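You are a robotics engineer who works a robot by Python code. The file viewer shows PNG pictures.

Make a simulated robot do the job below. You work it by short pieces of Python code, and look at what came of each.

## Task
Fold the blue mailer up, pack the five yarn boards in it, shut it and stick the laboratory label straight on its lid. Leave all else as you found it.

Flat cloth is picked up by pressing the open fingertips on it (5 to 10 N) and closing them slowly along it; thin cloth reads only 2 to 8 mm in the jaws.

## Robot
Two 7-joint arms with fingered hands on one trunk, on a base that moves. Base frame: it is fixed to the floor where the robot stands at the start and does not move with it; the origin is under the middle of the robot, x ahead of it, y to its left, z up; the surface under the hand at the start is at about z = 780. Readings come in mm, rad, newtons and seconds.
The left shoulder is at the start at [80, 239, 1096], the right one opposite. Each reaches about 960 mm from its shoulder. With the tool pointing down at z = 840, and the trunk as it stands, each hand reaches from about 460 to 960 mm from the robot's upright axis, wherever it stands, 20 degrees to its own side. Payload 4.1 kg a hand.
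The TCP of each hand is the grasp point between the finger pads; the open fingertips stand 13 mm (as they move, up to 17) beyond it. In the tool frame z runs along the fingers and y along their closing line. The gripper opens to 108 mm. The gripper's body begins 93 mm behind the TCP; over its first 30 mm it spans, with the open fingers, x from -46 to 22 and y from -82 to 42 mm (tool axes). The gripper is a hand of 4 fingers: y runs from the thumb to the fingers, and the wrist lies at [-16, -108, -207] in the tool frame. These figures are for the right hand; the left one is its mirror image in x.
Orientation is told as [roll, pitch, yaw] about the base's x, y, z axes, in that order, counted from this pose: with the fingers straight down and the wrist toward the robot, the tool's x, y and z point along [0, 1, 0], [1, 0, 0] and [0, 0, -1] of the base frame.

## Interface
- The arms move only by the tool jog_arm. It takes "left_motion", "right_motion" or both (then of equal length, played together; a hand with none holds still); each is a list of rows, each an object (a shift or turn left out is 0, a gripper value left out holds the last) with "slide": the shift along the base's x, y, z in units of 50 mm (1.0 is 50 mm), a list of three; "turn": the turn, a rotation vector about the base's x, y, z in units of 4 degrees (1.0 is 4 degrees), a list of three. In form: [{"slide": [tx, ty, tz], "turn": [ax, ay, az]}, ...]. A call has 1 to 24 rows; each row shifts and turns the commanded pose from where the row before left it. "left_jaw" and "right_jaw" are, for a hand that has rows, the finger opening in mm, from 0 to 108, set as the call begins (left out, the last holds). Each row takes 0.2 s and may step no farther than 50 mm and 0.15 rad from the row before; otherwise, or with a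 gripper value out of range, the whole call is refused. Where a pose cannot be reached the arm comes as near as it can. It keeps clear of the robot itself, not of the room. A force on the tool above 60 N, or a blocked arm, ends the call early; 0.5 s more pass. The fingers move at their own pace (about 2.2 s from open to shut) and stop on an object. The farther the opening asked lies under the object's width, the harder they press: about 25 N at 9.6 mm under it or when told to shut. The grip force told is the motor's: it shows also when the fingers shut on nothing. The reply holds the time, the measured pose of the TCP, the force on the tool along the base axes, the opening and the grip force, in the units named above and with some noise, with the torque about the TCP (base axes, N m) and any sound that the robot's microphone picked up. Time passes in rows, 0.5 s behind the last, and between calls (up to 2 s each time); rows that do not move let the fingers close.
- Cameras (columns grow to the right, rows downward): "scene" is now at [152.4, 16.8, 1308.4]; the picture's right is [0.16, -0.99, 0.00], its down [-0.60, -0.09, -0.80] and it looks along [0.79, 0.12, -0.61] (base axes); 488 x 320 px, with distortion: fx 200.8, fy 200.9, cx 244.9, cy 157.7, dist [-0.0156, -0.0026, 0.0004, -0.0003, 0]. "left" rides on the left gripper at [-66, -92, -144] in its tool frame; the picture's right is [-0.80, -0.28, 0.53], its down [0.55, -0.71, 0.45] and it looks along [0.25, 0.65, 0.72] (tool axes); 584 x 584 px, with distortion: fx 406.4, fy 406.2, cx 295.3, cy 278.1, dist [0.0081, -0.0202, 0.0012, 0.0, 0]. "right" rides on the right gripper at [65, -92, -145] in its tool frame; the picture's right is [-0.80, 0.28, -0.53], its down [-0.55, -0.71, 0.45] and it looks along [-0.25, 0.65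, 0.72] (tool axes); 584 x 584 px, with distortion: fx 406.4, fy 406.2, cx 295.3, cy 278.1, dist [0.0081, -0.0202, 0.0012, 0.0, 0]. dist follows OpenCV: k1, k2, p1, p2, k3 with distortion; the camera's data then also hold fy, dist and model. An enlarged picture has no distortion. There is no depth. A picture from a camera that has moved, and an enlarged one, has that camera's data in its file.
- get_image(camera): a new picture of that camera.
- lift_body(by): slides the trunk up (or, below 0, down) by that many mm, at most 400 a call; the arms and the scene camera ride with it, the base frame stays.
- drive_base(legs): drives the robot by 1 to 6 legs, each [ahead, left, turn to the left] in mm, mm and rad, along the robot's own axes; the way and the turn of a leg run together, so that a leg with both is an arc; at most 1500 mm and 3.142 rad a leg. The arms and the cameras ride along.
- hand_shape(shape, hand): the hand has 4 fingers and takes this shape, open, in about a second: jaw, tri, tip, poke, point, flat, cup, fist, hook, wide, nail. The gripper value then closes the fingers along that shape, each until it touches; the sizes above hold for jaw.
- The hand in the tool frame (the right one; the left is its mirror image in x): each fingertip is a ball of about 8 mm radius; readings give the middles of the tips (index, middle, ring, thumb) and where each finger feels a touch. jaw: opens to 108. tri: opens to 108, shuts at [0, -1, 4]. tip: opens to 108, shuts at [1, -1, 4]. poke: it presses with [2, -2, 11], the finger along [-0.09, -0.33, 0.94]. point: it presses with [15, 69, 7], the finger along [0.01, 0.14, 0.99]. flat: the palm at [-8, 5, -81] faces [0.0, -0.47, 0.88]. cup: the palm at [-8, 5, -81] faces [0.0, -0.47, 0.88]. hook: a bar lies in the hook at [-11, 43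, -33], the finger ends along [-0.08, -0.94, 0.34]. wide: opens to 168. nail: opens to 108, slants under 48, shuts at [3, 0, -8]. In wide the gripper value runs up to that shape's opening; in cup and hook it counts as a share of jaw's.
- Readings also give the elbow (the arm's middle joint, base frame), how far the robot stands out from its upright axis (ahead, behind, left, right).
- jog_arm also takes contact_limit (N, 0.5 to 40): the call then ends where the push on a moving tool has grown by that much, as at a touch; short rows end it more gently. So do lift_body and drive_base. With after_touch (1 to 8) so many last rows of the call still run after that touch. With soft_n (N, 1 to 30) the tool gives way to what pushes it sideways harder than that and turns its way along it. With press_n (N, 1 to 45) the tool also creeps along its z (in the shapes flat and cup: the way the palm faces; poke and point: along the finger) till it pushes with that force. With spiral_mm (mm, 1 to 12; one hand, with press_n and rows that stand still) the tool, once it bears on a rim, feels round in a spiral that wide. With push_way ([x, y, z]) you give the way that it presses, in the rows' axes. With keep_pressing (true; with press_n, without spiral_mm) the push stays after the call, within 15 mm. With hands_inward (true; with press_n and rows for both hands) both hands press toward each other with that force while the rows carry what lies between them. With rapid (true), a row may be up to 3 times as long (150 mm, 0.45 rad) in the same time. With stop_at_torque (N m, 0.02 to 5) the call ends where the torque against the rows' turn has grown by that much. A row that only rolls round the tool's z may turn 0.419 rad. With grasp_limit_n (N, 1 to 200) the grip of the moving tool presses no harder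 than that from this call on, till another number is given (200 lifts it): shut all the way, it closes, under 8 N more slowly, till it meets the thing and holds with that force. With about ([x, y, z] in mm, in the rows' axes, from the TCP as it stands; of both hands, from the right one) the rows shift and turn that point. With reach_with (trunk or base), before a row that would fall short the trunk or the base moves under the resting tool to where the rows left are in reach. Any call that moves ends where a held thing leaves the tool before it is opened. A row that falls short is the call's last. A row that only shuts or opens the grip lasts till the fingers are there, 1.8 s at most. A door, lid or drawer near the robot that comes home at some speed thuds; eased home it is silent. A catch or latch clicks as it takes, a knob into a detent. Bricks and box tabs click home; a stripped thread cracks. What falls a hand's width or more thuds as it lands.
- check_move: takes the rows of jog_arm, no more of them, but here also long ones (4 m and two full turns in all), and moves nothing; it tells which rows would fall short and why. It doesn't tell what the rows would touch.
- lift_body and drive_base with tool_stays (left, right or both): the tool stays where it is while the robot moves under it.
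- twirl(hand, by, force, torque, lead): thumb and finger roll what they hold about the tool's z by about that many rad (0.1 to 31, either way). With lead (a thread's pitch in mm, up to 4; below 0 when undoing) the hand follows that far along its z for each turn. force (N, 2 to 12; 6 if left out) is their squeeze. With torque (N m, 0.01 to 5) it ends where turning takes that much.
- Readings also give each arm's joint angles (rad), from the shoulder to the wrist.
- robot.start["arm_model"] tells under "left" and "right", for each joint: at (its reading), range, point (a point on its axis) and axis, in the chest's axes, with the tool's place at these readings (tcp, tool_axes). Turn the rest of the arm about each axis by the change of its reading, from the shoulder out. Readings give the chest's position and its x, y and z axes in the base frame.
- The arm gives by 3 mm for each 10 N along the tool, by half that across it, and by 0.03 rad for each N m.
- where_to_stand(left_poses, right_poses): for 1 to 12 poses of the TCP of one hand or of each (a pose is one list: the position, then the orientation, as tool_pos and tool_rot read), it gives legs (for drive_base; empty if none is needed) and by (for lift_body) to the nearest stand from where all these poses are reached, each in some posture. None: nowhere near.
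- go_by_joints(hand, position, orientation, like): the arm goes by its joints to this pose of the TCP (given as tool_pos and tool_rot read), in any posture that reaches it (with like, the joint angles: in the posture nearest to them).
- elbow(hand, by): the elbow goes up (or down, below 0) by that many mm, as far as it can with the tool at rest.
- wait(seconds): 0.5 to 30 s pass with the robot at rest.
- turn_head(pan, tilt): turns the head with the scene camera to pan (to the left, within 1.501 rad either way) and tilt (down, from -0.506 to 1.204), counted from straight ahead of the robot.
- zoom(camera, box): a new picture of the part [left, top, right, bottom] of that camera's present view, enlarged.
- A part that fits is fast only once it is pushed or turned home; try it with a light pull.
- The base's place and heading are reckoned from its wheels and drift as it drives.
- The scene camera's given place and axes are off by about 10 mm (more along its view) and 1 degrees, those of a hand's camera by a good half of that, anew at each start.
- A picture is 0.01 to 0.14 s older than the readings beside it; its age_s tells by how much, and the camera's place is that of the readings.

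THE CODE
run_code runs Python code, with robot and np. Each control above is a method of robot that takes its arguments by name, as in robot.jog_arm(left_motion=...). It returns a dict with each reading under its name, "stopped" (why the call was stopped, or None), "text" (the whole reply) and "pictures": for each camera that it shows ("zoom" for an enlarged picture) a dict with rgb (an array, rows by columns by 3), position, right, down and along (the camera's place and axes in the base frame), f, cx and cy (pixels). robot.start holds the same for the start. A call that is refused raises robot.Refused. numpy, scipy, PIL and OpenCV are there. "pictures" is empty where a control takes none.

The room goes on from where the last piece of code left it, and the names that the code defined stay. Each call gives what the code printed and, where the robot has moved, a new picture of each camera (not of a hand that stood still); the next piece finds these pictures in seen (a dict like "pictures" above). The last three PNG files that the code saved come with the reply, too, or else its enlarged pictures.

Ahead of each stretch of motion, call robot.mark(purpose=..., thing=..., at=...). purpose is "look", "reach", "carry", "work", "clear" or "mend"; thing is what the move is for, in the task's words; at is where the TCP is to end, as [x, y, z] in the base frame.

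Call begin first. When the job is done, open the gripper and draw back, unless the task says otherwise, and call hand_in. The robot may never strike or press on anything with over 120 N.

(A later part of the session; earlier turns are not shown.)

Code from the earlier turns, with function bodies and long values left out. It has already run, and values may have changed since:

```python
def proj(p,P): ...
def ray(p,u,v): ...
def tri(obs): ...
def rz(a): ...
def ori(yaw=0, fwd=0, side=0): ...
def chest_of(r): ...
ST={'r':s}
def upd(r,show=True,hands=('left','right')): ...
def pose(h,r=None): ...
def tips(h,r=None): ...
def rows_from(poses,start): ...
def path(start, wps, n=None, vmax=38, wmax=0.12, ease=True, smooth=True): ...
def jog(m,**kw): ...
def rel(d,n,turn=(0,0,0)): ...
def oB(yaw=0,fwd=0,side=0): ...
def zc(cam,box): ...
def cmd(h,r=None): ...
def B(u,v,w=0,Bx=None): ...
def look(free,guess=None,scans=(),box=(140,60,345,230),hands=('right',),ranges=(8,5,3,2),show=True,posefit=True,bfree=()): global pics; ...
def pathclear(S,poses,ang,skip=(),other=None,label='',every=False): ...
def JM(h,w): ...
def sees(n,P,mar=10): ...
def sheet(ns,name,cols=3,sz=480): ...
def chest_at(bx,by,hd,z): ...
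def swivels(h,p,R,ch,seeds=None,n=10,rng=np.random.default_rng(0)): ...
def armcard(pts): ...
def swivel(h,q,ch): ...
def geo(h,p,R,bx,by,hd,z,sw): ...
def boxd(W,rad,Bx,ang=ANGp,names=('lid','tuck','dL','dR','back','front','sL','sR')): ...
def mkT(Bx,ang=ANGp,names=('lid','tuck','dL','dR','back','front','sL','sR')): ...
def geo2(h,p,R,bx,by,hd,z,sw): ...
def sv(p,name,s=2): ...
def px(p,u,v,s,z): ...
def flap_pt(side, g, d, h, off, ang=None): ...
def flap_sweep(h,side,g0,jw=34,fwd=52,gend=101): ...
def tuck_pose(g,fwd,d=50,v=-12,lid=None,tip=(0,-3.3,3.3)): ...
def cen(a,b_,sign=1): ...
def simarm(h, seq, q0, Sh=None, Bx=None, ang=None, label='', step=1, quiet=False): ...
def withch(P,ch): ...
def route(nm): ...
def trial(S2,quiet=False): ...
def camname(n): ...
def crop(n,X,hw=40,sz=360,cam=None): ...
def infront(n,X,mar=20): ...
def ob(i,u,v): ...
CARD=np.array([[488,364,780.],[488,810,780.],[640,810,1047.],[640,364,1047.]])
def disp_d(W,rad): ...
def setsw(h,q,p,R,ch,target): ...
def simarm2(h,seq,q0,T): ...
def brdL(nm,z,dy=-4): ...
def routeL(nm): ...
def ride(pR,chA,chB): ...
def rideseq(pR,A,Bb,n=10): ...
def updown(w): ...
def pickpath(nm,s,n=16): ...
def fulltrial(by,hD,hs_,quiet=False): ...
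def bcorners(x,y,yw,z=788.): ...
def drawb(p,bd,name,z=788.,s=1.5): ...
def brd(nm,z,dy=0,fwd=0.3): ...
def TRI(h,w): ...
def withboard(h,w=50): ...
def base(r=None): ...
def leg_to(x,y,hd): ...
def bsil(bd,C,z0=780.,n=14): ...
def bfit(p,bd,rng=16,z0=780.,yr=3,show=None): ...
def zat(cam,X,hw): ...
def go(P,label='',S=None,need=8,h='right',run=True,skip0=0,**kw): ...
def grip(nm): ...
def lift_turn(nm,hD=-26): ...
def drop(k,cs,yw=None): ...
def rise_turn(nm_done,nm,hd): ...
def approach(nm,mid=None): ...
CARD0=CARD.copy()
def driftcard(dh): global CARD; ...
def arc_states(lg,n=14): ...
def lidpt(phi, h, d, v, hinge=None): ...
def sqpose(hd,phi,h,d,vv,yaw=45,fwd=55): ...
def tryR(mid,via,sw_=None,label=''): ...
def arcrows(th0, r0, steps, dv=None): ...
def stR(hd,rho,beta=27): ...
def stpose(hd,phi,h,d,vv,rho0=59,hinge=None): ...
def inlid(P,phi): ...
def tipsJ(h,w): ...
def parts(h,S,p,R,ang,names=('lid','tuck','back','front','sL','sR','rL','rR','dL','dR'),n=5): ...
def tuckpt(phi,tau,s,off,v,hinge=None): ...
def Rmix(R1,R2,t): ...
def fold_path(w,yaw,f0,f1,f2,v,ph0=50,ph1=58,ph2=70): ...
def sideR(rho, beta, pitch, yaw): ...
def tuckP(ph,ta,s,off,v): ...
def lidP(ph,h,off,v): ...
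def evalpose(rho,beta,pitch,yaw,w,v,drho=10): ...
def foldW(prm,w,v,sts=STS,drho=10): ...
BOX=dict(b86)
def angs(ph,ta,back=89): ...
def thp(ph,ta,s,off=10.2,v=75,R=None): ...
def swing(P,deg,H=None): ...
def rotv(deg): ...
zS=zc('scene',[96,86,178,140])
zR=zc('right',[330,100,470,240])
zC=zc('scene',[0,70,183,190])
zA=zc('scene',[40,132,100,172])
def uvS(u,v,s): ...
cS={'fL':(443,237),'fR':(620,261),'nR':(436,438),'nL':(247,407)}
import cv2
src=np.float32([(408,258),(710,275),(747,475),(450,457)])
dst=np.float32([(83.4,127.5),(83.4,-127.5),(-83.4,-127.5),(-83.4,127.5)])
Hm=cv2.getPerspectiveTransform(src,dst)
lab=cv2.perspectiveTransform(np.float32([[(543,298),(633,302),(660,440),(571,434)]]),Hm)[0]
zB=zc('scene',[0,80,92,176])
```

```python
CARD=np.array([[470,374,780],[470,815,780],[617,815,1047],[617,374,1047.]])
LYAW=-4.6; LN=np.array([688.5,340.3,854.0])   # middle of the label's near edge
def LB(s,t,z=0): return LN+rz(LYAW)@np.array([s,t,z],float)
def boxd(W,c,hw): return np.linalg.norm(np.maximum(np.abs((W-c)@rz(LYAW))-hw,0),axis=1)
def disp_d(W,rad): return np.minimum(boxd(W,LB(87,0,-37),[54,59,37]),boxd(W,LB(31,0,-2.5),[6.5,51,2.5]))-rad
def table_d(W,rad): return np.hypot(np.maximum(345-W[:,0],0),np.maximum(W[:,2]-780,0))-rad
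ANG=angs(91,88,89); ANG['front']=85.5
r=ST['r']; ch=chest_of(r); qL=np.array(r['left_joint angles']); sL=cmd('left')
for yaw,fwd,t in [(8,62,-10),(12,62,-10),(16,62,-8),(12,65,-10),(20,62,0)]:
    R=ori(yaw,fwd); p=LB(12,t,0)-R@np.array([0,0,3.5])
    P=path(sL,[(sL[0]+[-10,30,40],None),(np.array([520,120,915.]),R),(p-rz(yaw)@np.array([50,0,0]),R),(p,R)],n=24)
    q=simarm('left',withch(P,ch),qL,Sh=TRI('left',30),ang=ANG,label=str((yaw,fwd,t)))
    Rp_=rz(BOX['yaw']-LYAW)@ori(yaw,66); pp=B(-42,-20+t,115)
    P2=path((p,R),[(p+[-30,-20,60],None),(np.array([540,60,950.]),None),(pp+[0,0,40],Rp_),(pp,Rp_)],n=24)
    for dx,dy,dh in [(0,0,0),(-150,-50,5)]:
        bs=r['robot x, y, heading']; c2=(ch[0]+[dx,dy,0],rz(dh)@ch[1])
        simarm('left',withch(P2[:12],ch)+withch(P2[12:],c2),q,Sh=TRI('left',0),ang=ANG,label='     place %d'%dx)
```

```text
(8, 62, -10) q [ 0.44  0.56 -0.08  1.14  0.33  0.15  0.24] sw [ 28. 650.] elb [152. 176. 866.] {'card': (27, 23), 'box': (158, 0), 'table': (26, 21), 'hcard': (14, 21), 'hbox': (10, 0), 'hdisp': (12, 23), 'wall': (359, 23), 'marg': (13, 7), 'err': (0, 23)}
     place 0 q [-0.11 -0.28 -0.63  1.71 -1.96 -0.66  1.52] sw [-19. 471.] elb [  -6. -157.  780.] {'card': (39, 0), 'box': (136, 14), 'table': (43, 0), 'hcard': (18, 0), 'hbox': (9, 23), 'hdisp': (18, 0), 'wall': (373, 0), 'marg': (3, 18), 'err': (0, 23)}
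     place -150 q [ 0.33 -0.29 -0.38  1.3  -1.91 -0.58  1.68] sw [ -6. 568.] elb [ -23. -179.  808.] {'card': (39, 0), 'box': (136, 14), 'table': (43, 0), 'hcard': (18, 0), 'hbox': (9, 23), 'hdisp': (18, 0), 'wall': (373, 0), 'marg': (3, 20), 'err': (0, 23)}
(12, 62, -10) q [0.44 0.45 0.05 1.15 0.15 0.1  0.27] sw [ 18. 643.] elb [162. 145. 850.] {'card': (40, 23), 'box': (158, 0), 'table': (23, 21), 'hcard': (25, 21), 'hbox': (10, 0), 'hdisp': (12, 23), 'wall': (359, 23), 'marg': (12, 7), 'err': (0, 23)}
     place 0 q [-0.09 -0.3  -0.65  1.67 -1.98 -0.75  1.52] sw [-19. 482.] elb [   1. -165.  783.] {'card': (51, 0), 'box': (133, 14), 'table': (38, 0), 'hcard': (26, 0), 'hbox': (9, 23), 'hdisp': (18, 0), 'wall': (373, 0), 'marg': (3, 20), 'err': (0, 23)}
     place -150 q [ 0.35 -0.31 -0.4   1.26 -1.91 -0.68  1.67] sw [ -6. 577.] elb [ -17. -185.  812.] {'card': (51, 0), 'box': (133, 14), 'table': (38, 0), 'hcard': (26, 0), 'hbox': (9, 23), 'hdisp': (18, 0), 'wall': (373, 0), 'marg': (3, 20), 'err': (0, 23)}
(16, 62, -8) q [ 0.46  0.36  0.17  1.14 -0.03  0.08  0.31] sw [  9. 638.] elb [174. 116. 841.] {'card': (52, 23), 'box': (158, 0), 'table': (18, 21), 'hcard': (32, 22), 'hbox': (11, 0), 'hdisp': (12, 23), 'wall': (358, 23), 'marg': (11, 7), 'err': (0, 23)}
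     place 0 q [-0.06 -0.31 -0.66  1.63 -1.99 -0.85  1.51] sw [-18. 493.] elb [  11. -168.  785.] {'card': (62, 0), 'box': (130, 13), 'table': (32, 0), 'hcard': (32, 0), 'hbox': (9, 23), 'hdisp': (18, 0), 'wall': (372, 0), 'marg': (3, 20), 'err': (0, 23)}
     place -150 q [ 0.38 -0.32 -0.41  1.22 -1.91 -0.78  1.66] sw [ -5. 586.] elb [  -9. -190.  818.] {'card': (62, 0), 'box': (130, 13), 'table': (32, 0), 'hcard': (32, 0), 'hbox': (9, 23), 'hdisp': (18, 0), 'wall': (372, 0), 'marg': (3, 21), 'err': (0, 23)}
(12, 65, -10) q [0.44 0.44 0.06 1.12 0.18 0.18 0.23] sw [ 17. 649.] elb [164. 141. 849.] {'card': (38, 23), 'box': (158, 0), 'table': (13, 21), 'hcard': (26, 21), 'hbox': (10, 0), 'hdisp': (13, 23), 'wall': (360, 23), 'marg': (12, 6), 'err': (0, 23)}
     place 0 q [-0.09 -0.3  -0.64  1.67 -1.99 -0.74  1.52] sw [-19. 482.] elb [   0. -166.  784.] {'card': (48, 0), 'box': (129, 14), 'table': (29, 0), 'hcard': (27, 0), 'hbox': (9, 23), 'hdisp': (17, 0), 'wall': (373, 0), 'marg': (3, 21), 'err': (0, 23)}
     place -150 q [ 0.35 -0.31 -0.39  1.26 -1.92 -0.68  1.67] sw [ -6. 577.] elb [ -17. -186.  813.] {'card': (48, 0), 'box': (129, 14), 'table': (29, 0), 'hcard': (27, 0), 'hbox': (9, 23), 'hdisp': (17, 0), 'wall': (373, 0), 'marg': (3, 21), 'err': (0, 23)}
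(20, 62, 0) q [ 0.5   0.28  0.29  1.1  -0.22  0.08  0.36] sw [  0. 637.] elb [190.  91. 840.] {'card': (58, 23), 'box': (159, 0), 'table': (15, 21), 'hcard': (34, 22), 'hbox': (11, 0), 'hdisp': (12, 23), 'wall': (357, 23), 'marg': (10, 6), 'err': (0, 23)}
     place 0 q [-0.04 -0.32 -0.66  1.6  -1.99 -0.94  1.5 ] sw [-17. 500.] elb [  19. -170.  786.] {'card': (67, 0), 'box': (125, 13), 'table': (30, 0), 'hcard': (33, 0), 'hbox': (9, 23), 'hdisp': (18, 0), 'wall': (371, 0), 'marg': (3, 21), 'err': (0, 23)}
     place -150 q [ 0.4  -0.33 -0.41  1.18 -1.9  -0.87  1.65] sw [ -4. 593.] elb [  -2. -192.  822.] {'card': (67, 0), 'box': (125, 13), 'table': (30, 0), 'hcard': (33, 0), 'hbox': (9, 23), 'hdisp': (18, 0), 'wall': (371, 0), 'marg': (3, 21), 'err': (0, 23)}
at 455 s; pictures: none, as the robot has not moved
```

```python
r=ST['r']; ch=chest_of(r); qL=np.array(r['left_joint angles']); qR=np.array(r['right_joint angles']); sL=cmd('left'); sR=cmd('right')
RG=ori(12,62); pG=LB(12,-10,0)-RG@np.array([0,0,3.5])
pH=pG-rz(12)@np.array([78,0,0])+[0,-6,42]
n=20
PL=path(sL,[(sL[0]+[-6,10,28],None),(sL[0]+[15,90,62],Rmix(sL[1],RG,0.3)),(np.array([530,120,925.]),Rmix(sL[1],RG,0.85)),(pH+[-25,-45,10],RG),(pH,RG)],n=n)
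RW=oB(80,25,0); pW=np.array([676,-212,940.])
PR=path(sR,[(sR[0]+[14,-2,35],None),(pW,RW)],n=9); PR=PR+[PR[-1]]*(n-9)
pathclear(JM('left',85),PL,ANG,label='L',other=(TRI('right',40),PR)); pathclear(TRI('right',60),PR[:9],ANG,label='R')
simarm('left',withch(PL,ch),qL,Sh=JM('left',108),ang=ANG); simarm('right',withch(PR,ch),qR,Sh=TRI('right',10),ang=ANG)
m={'left_motion':rows_from(PL,sL),'right_motion':rows_from(PR,sR)}
for h in ('left','right'): print([round(float(np.linalg.norm(x['turn']))*4/57.3,2) for x in m[h+'_motion']],[round(np.linalg.norm(x['slide'])*50) for x in m[h+'_motion']])
t=robot.check_move(**m)['text']; print(t[:22])
p=zc('scene',[300,100,487,222]); sv(p,'z1.png',2)
```

```text
L [(0, 19.0, 'ring', 'lid'), (1, 29.9, 'thumb', 'front'), (2, 31.7, 'thumb', 'front'), (3, 36.2, 'thumb', 'front'), (4, 45.0, 'thumb', 'sL'), (5, 56.7, 'thumb', 'sL'), (6, 72.8, 'thumb', 'sL'), (7, 91.5, 'thumb', 'sL'), (8, 101.0, 'thumb', 'table'), (9, 99.2, 'thumb', 'table'), (10, 97.3, 'thumb', 'table'), (11, 95.5, 'thumb', 'table'), (12, 93.9, 'thumb', 'table'), (13, 91.6, 'thumb', 'table'), (14, 87.8, 'thumb', 'table'), (15, 82.9, 'thumb', 'table'), (16, 77.4, 'thumb', 'table'), (17, 66.9, 'ring', 'card'), (18, 46.9, 'ring', 'card'), (19, 37.1, 'ring', 'card')]
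R [(0, 1.4, 'index', 'back'), (1, 8.0, 'index', 'back'), (2, 13.8, 'thumb', 'back'), (3, 19.4, 'thumb', 'back'), (4, 28.4, 'thumb', 'back'), (5, 39.9, 'thumb', 'back'), (6, 52.2, 'thumb', 'lid'), (7, 62.2, 'thumb', 'lid'), (8, 67.3, 'thumb', 'lid')]
 q [ 0.24  0.45  0.11  1.57  0.13 -0.12  0.3 ] sw [ 22. 560.] elb [ 86. 145. 819.] {'card': (115, 19), 'box': (154, 0), 'table': (56, 19), 'hcard': (37, 19), 'hbox': (23, 0), 'hdisp': (104, 19), 'wall': (417, 19), 'marg': (15, 6), 'err': (0, 19)}
 q [ 0.9   0.47 -0.38  1.51  1.45 -1.19 -0.59] sw [ 39. 612.] elb [ 399. -573.  963.] {'card': (688, 0), 'box': (80, 0), 'table': (107, 0), 'hcard': (526, 0), 'hbox': (-2, 0), 'hdisp': (422, 0), 'wall': (326, 2), 'marg': (70, 2), 'err': (0, 19)}
[0.0, 0.07, 0.1, 0.1, 0.1, 0.1, 0.1, 0.1, 0.1, 0.1, 0.1, 0.1, 0.1, 0.04, 0.04, 0.04, 0.04, 0.03, 0.0, 0.0] [21, 23, 22, 23, 23, 22, 23, 24, 24, 25, 26, 27, 28, 31, 33, 35, 35, 33, 27, 13]
[0.0, 0.0, 0.01, 0.05, 0.05, 0.05, 0.05, 0.04, 0.02, 0.0, 0.0, 0.0, 0.0, 0.0, 0.0, 0.0, 0.0, 0.0, 0.0, 0.0] [9, 16, 16, 16, 16, 16, 16, 13, 7, 0, 0, 0, 0, 0, 0, 0, 0, 0, 0, 0]
every row is in reach
at 455 s; pictures: scene, z1.png
```

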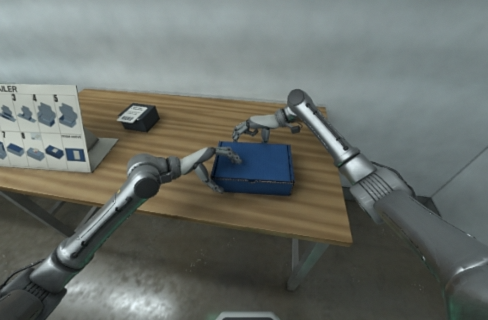

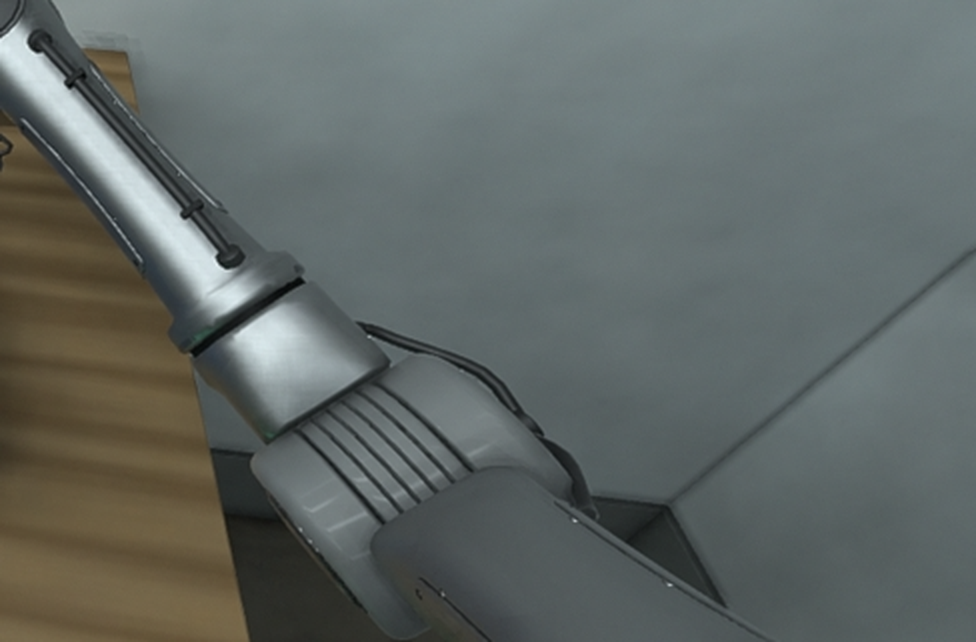

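```python
C_,d_=ray(p,*uvS(668,503,2)); print('room corner',(C_+d_*(1060-C_[0])/d_[0]).round(0))
robot.mark(purpose='reach',thing='laboratory label',at=[float(x) for x in pG])
r=jog(m,right_jaw=8)
r=upd(robot.hand_shape(shape='tri',hand='left'),hands=('left',))
a,b=look(['lid','front','back'],guess=angs(90,88,89),box=(190,120,320,206),hands=('right',))
print('phi',a['lid']+a['back']-90)
zL=zat('left',LB(20,0,0),130); sv(zL,'z4.png',1.5)
```

```text
room corner [ 1060. -1439.   123.]
t 460.1 stopped: None
  left pos [623.2, 306.8, 896.3] rpy [ -1.  -61.3  13.1] F [-0.1, -0.1, 0.1] T [-0.01, 0.03, -0.02] w 85.4 g 0.1
  right pos [676.2, -212.7, 940.7] rpy [ -0.1 -24.9  83.4] F [-0.2, -0.2, -0.3] T [0.01, -0.01, 0.02] w 7.6 g 0.1
  > left joints allow a turn about the tool's z of: [5.236, -0.873]
  > right joints allow a turn about the tool's z of: [2.269, -1.571]
t 461.0 stopped: None
  left pos [623.2, 306.8, 896.3] rpy [ -1.  -61.3  13.1] F [0.2, 0.3, -0.1] T [-0.02, 0.0, -0.06] w 104.0 g 0.0
fit c [ 544.6 -212.2] yaw 4.05 {} {'lid': 88.9, 'front': 90.3, 'back': 92.3} inl front:161/163 back:0/6 lid:16/16 feL:0/8 beL:6/11 sL:38/63 iL:4/12 dL:0/8 feR:6/10 beR:0/4 sR:43/48 iR:9/13 dR:0/8 floor:4/4 tuck:76/80
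phi 91.2262872121253
at 461 s; pictures: scene, right, left, z2.png, z3.png, z4.png
```

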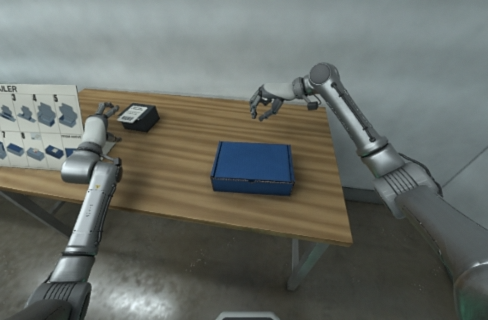

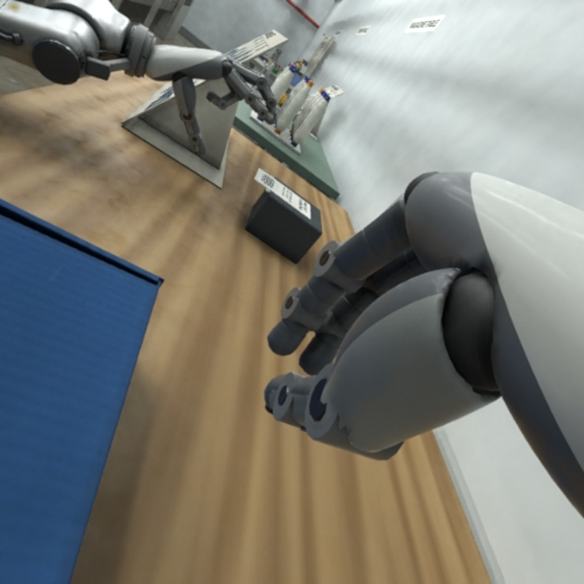

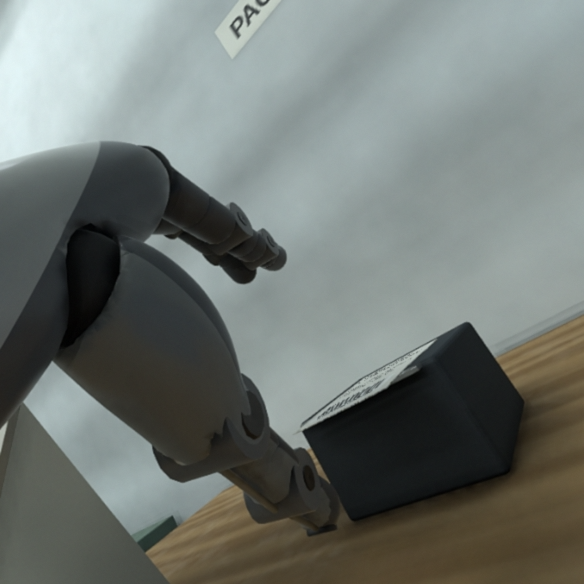

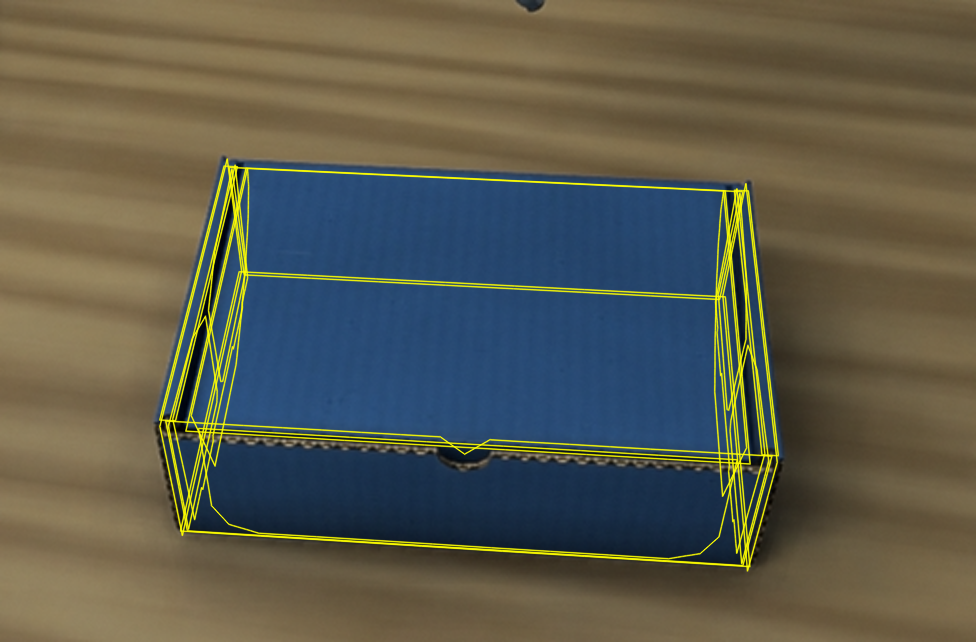

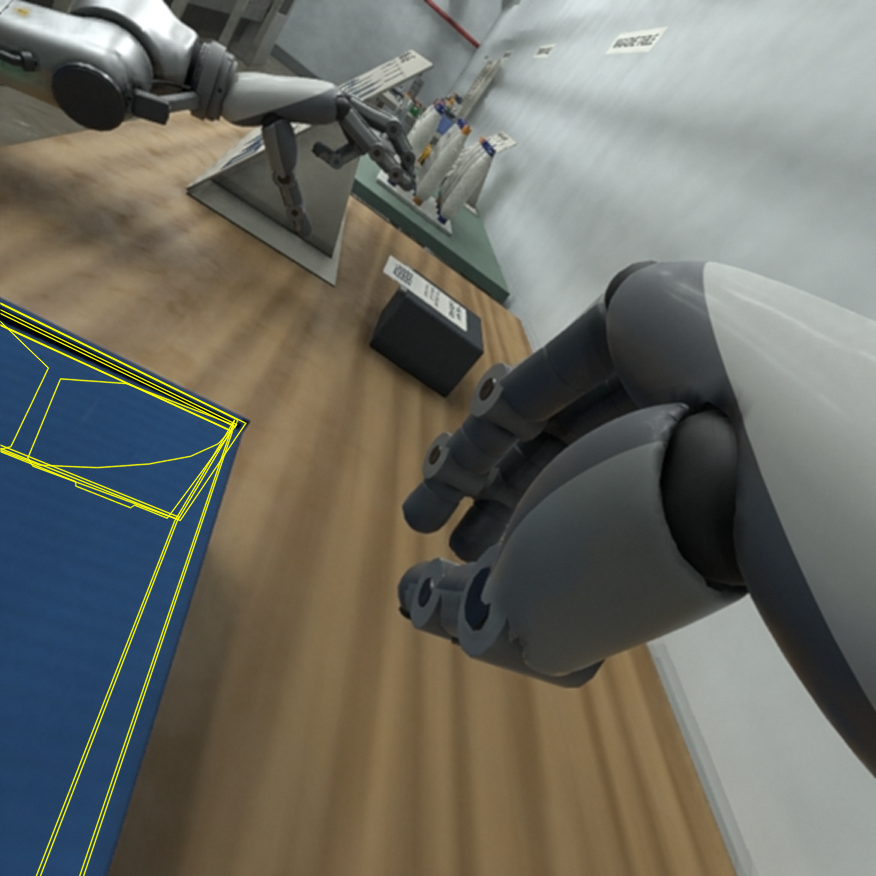

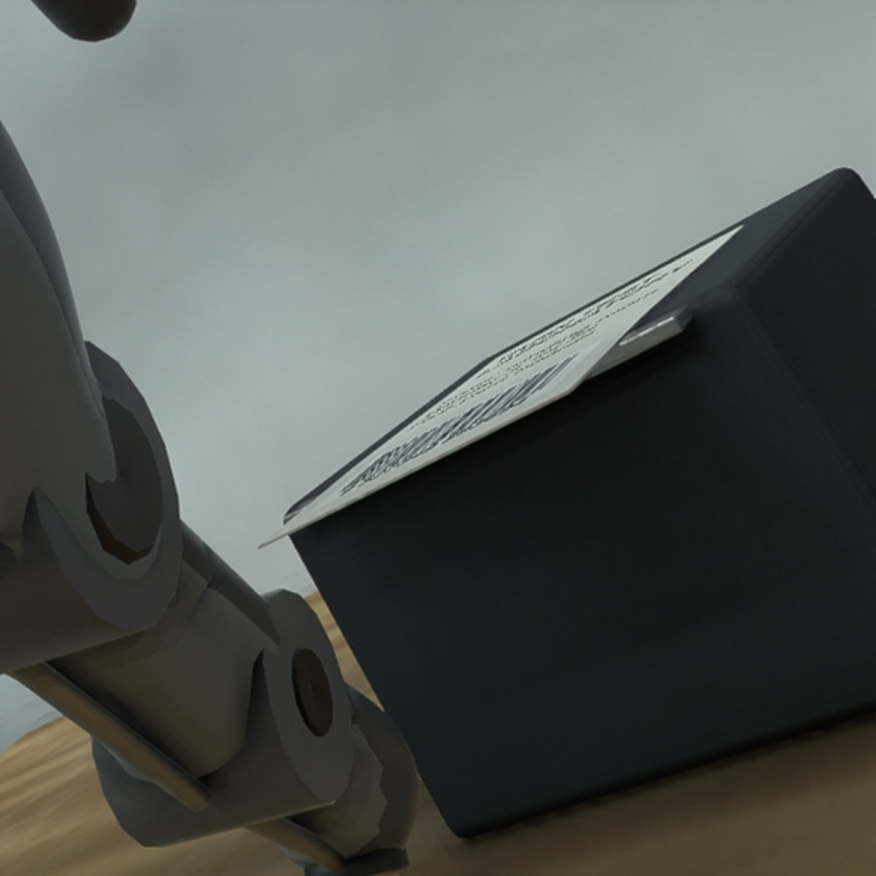

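```python
zS2=zc('scene',[96,86,178,140]); sv(zS2,'z1.png',2)
zR2=zat('right',LB(55,0,0),50); sv(zR2,'z2.png',1.5)
for k,(ul,vl),(us,vs) in [('nL',(259,546),cS['nL']),('nR',(572,389),cS['nR']),('fR',(743,225),cS['fR'])]:
    X,e=tri([(zL,*uvS(ul,vl,1.5)),(zS,*uvS(us,vs,2))]); print(k,X.round(1),np.round(e,1))
print('nR L+R',tri([(zL,*uvS(572,389,1.5)),(zR,*uvS(185,252,1.5))]))
print('nL L+R',tri([(zL,*uvS(259,546,1.5)),(zR,*uvS(192,205,1.5))]))
print('lipR',tri([(zL,*uvS(683,324,1.5)),(zS,*uvS(509,402,2))]))
print(ST['r']['left_fingertips'])
for i,n_ in enumerate(('index','middle','ring','thumb')): print(n_,proj(zL,tips('left')[i])*1.5)
```

```text
nL [692.9 377.  854.1] [1.4 1.4]
nR [684.  300.3 854.4] [0.9 0.9]
fR [799.1 291.8 854.9] [0.6 0.6]
nR L+R (array([684.27, 299.63, 854.06]), [np.float64(0.15903384904784273), np.float64(0.1590338490480682)])
nL L+R (array([690.61, 373.6 , 854.23]), [np.float64(0.2259758080929713), np.float64(0.2259758080930947)])
lipR (array([709.5 , 287.6 , 852.66]), [np.float64(1.2991519543921815), np.float64(1.2991519543919643)])
[[-9.8, 56.8, 5.4], [10.4, 60.5, 4.0], [27.0, -6.7, -56.3], [6.6, -61.2, 1.6]]
index [[185.84 -56.41]]
middle [[77.36 -5.98]]
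ring [[-285.07  267.01]]
thumb [[328.3  780.77]]
at 461 s; pictures: z1.png, z2.png
```

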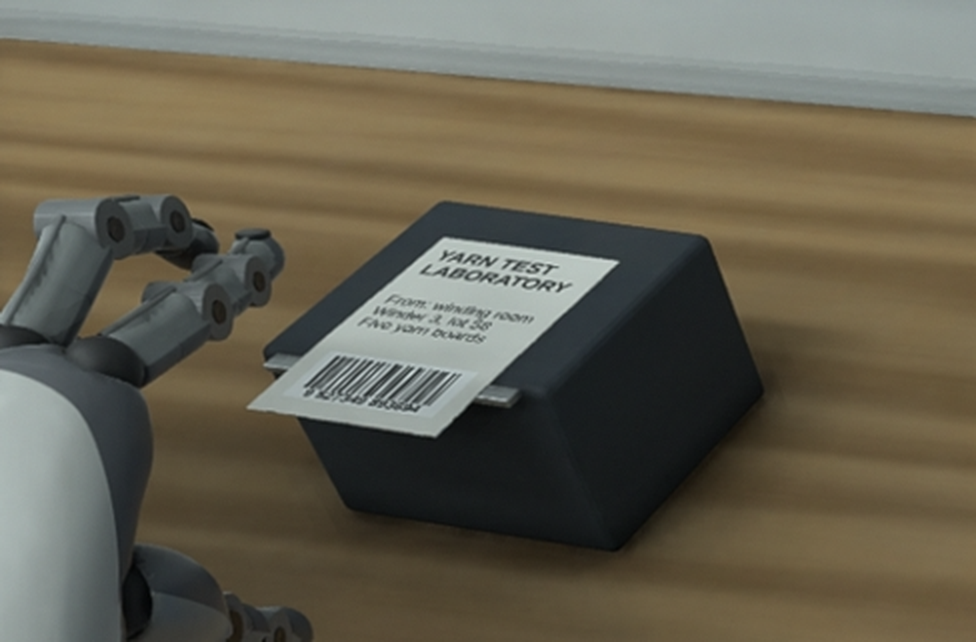

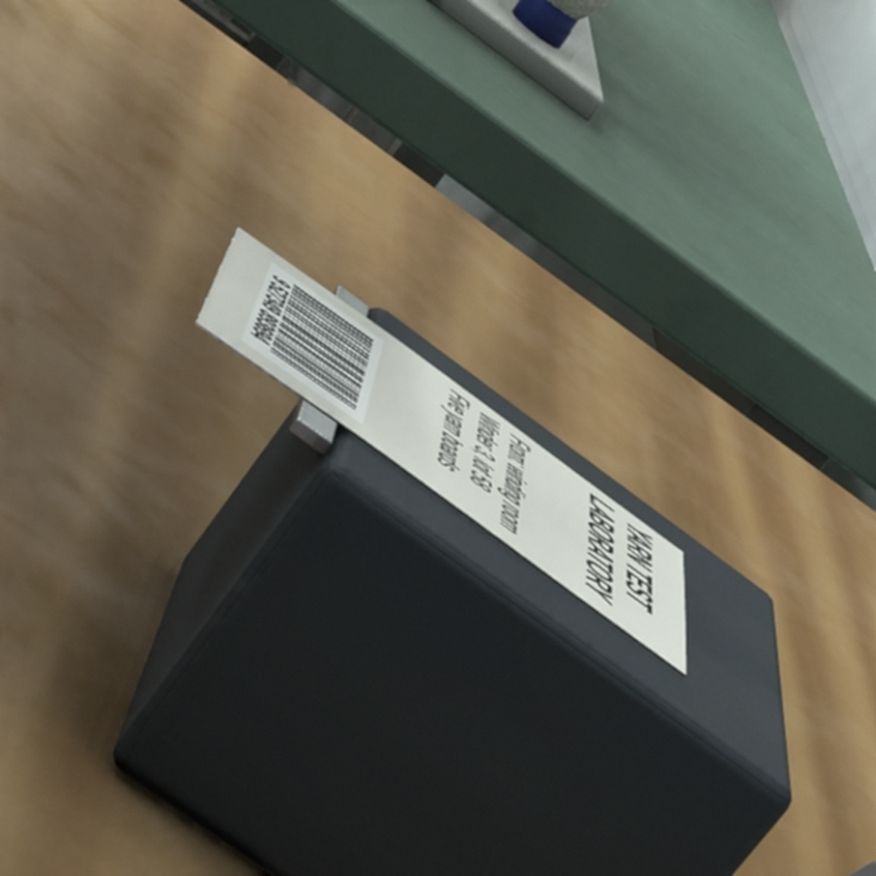

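```python
LN=np.array([687.8,337.8,854.1]); LYAW=-4.8
RG=ori(12,62); pG=LB(13.5,-8,0)-RG@np.array([0,0,3.5]); hd=rz(12)@np.array([1.,0,0])
sL=cmd('left')
P=path(sL,[(pG-hd*45+[0,0,8],RG),(pG-hd*22,RG),(pG,RG)],n=10)
robot.mark(purpose='reach',thing='laboratory label',at=[float(x) for x in pG])
r=go(P,'label',S=TRI('left',40),h='left',left_jaw=24)
T_=tips('left'); print(((T_-LN)@rz(LYAW)).round(1))
sv(zat('left',LB(14,-8,0),110),'z1.png',1.5); sv(zat('right',LB(20,0,0),45),'z2.png',1.5)
```

```text
label q [0.44 0.45 0.05 1.15 0.18 0.1  0.24] sw [ 18. 642.] elb [162. 145. 850.] {'card': (41, 9), 'box': (296, 9), 'table': (23, 6), 'hcard': (25, 5), 'hbox': (279, 0), 'hdisp': (17, 9), 'wall': (355, 9), 'marg': (84, 3), 'err': (0, 9)}
t 463.5 stopped: None
  left pos [695.6, 328.9, 856.8] rpy [ -0.2 -61.8  12.1] F [-0.7, -0.6, 0.3] T [0.01, -0.02, 0.0] w 23.5 g 0.0
  > left joints allow a turn about the tool's z of: [5.236, -1.745]
  q [0.424, 0.45, 0.052, 1.189, 0.169, 0.08, 0.248] [ 18. 636.] elbow [155.8, 142.5, 847.1]
[[ 25.2 -14.   18. ]
 [ 17.9   5.2  18.2]
 [-53.9   0.7  24.6]
 [  1.8  -9.3 -16.9]]
at 464 s; pictures: scene, left, z1.png, z2.png
```

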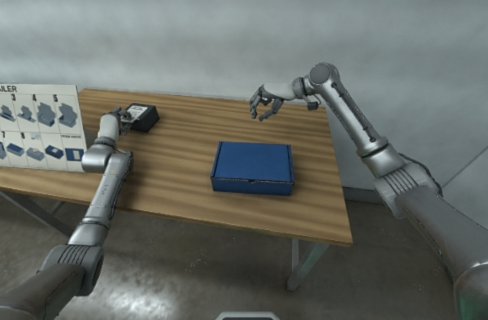

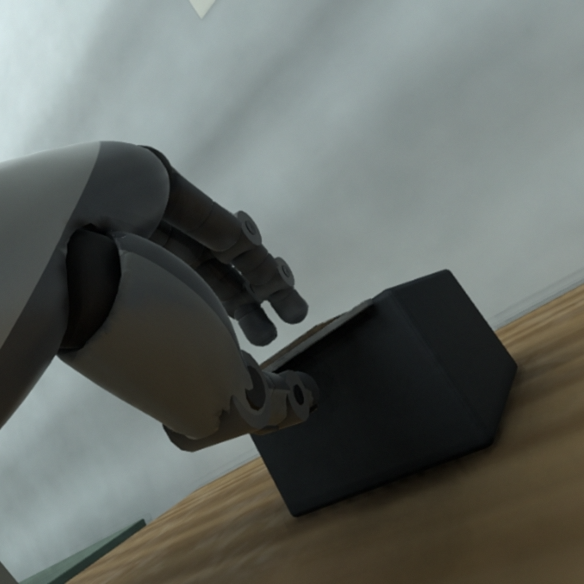

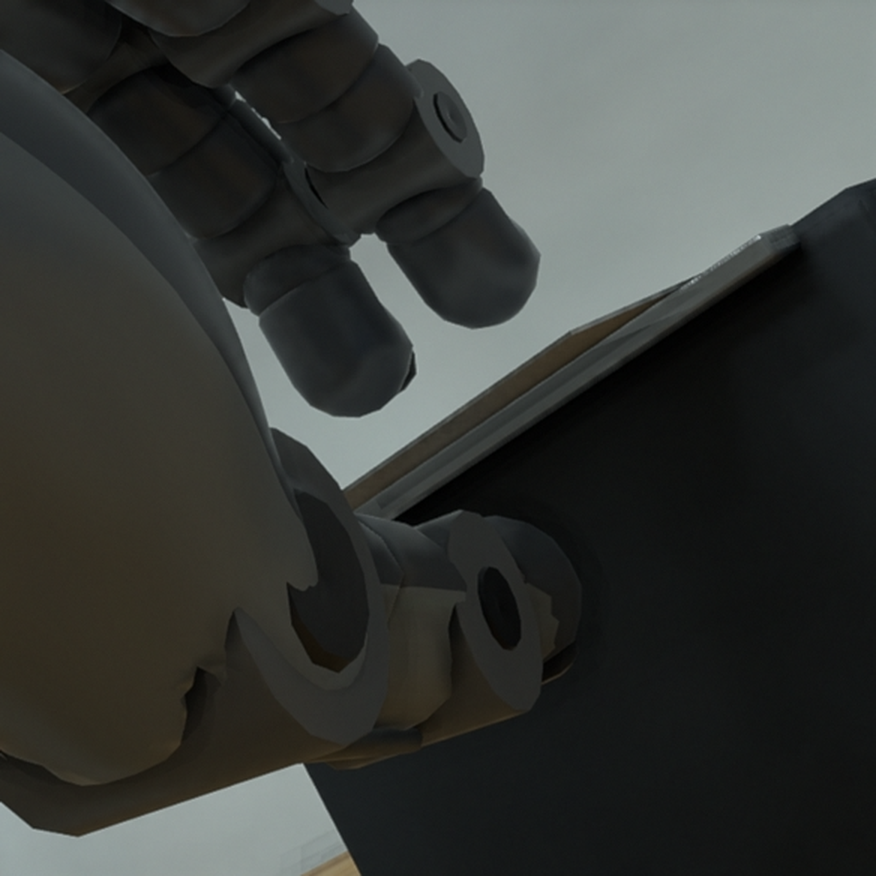

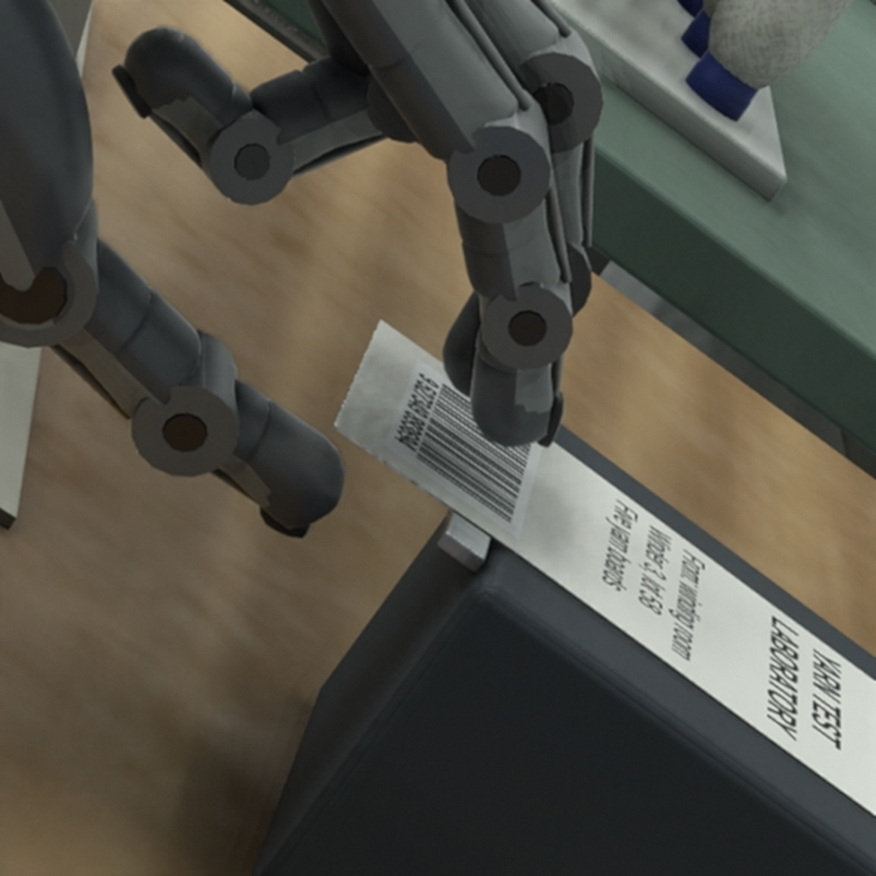

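```python
robot.mark(purpose='reach',thing='laboratory label',at=[float(x) for x in pose('left')[0]+hd*2.2])
r=upd(robot.jog_arm(left_motion=rel(hd*2.2+[0,0,-0.3],1)+rel([0,0,0],3),left_jaw=0,grasp_limit_n=12),hands=('left',))
T_=tips('left'); print(((T_-LN)@rz(LYAW)).round(1)); print(r['left_fingertips'])
sv(zat('left',LB(14,-8,0),110),'z1.png',1.5); sv(zat('right',LB(50,0,0),55),'z2.png',1.5)
```

```text
t 464.8 stopped: None
  left pos [698.8, 329.0, 854.7] rpy [ -0.2 -61.8  12.1] F [-0.7, -0.2, 1.3] T [0.02, -0.03, -0.01] w 3.8 g 0.7
  > left_mean force: [0.19, 0.3, 1.2]
  > left_touch: [[-8.7, 4.5, 8.6], [9.0, 5.8, 8.5], -, [-1.3, -4.9, -8.9]]
  > right_mean force: [0.09, 0.09, 0.02]
  > left joints allow a turn about the tool's z of: [5.236, -1.745]
[[ 22.5 -14.5   8.5]
 [ 18.1   3.6   8.8]
 [-50.7   1.   22.5]
 [ 10.4  -8.8  -7.8]]
[[-9.5, 10.9, 3.7], [9.1, 11.7, 4.4], [26.4, -7.7, -60.8], [-0.5, -8.1, 2.6]]
at 465 s; pictures: scene, left, z1.png, z2.png
```

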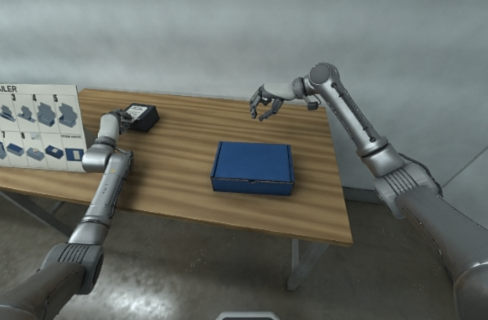

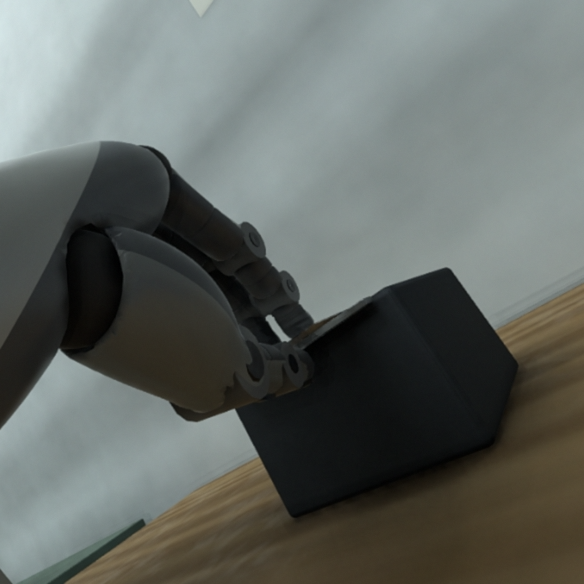

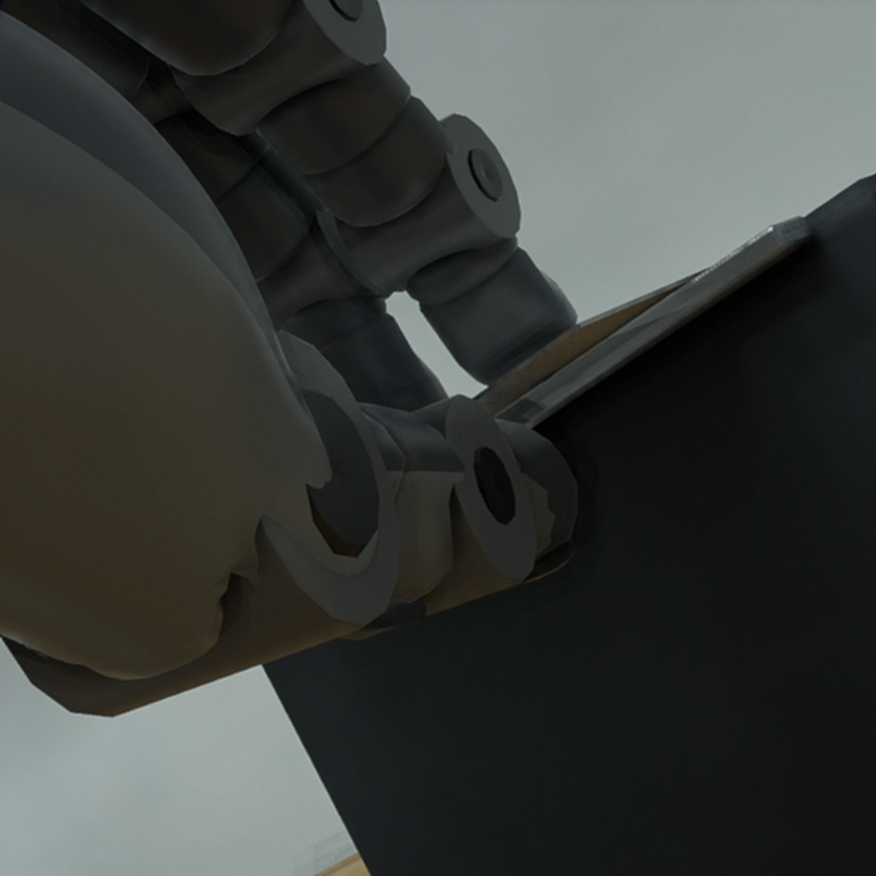

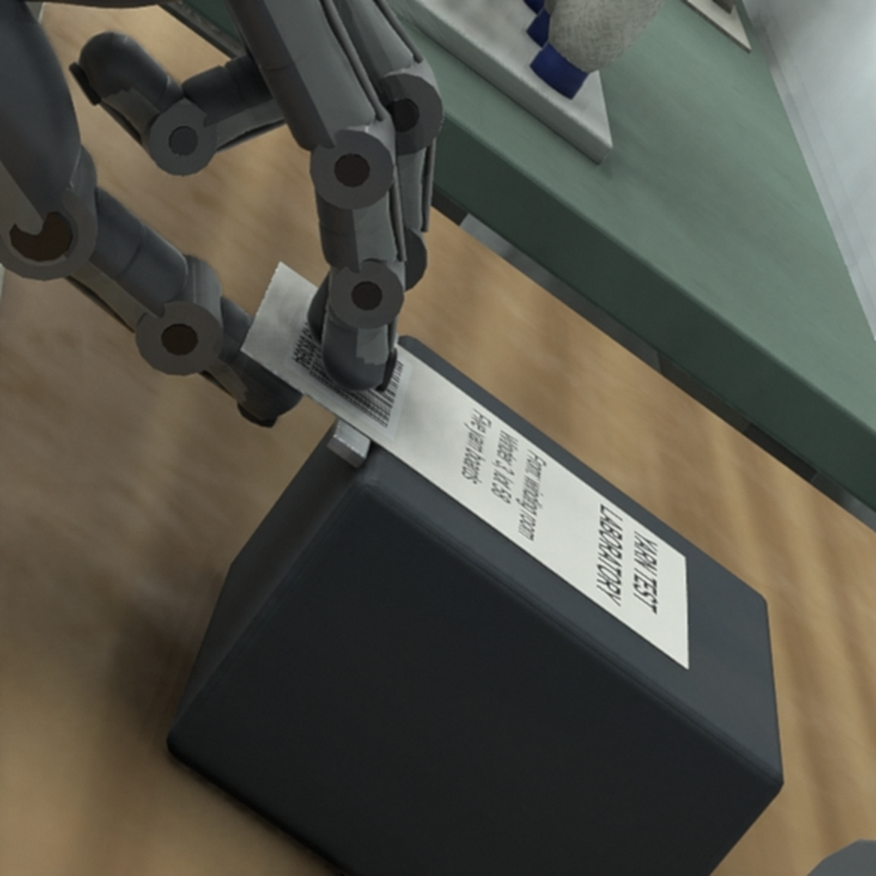

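```python
r=upd(robot.wait(seconds=0.5),hands=('left',))
T_=tips('left'); print(((T_-LN)@rz(LYAW)).round(1)); print(r['left_fingertips'])
sv(zat('left',LB(14,-8,0),110),'z1.png',1.5); sv(zat('right',LB(30,0,0),35),'z2.png',1.5)
```

```text
t 465.3 stopped: None
  left pos [699.5, 329.3, 855.7] rpy [ -0.1 -62.   12. ] F [2.4, 1.8, 3.8] T [0.08, -0.03, -0.04] w 4.2 g 12.0
  > left_mean force: [0.32, 0.92, 1.83]
  > left_touch: [[-8.9, 3.8, 5.4], [7.7, 6.3, 9.5], -, [-2.0, 0.3, -1.9]]
  > right_mean force: [-0.08, -0.23, -0.06]
[[ 22.6 -13.7   7.9]
 [ 17.4   5.1   8.2]
 [-52.4   1.   24.8]
 [ 11.9  -9.3  -3.2]]
[[-8.9, 9.3, 4.1], [10.6, 9.8, 4.3], [26.8, -7.5, -63.5], [-1.6, -4.7, 1.4]]
at 465 s; pictures: scene, z1.png, z2.png
```

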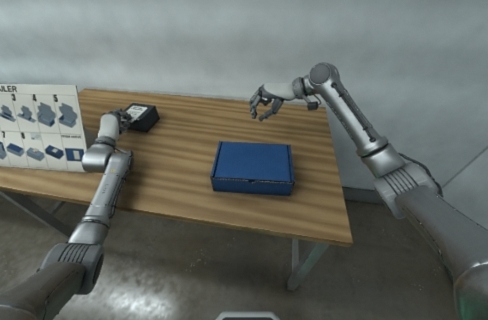

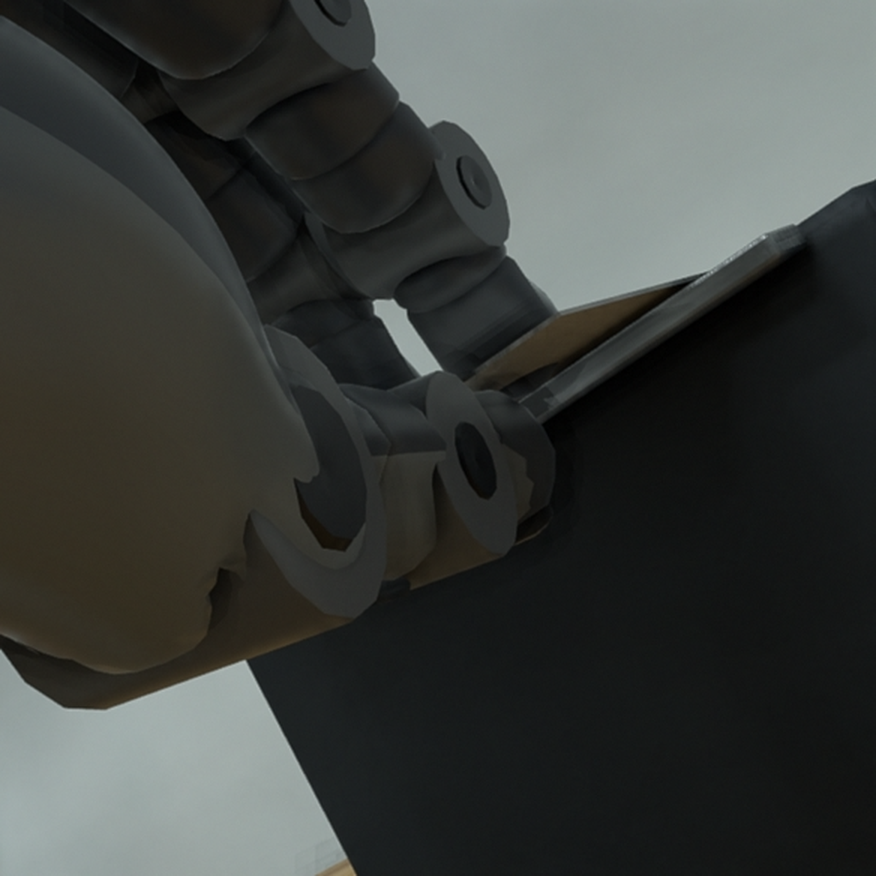

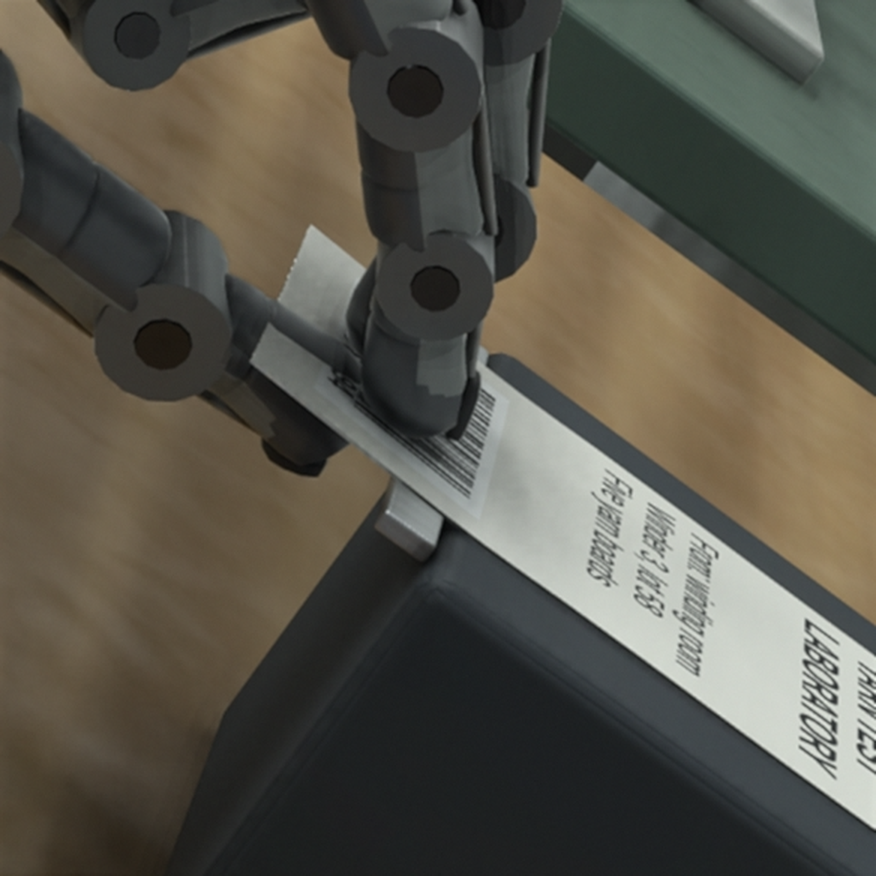

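```python
ld=rz(LYAW)@np.array([1.,0,0]); p0=pose('left')[0]
robot.mark(purpose='carry',thing='laboratory label',at=[float(x) for x in p0+ld*11+[0,0,48]])
rows=rel(ld*0.8+[0,0,3],1)+rel(ld*10.2+[0,0,45],8)
r=upd(robot.jog_arm(left_motion=rows,grasp_limit_n=8,contact_limit=7),hands=('left',))
T_=tips('left'); print(((T_-LN)@rz(LYAW)).round(1)); print(r['left_fingertips'])
sv(zat('left',LB(45,-8,30),170),'z1.png',1.5); sv(zat('right',LB(50,0,25),60),'z2.png',1.5); sv(zc('scene',[96,80,178,134]),'z3.png',2)
```

```text
t 467.8 stopped: None
  left pos [709.6, 327.6, 900.7] rpy [ -0.2 -61.7  12. ] F [0.2, 0.8, -0.6] T [0.01, -0.03, 0.01] w 0.5 g 5.0
  > left_touch: [[-6.8, 1.2, 3.4], [7.5, -0.4, 2.1], -, [-0.7, 1.2, 2.1]]
  > left joints allow a turn about the tool's z of: [5.236, -1.745]
[[ 31.5 -14.9  51.4]
 [ 24.9   2.   50.9]
 [-46.   -1.1  74.7]
 [ 22.6 -10.   42.4]]
[[-8.8, 7.4, 3.6], [9.2, 6.2, 2.5], [26.4, -5.4, -69.4], [-1.6, -3.9, 1.6]]
at 468 s; pictures: scene, left, z1.png, z2.png, z3.png
```

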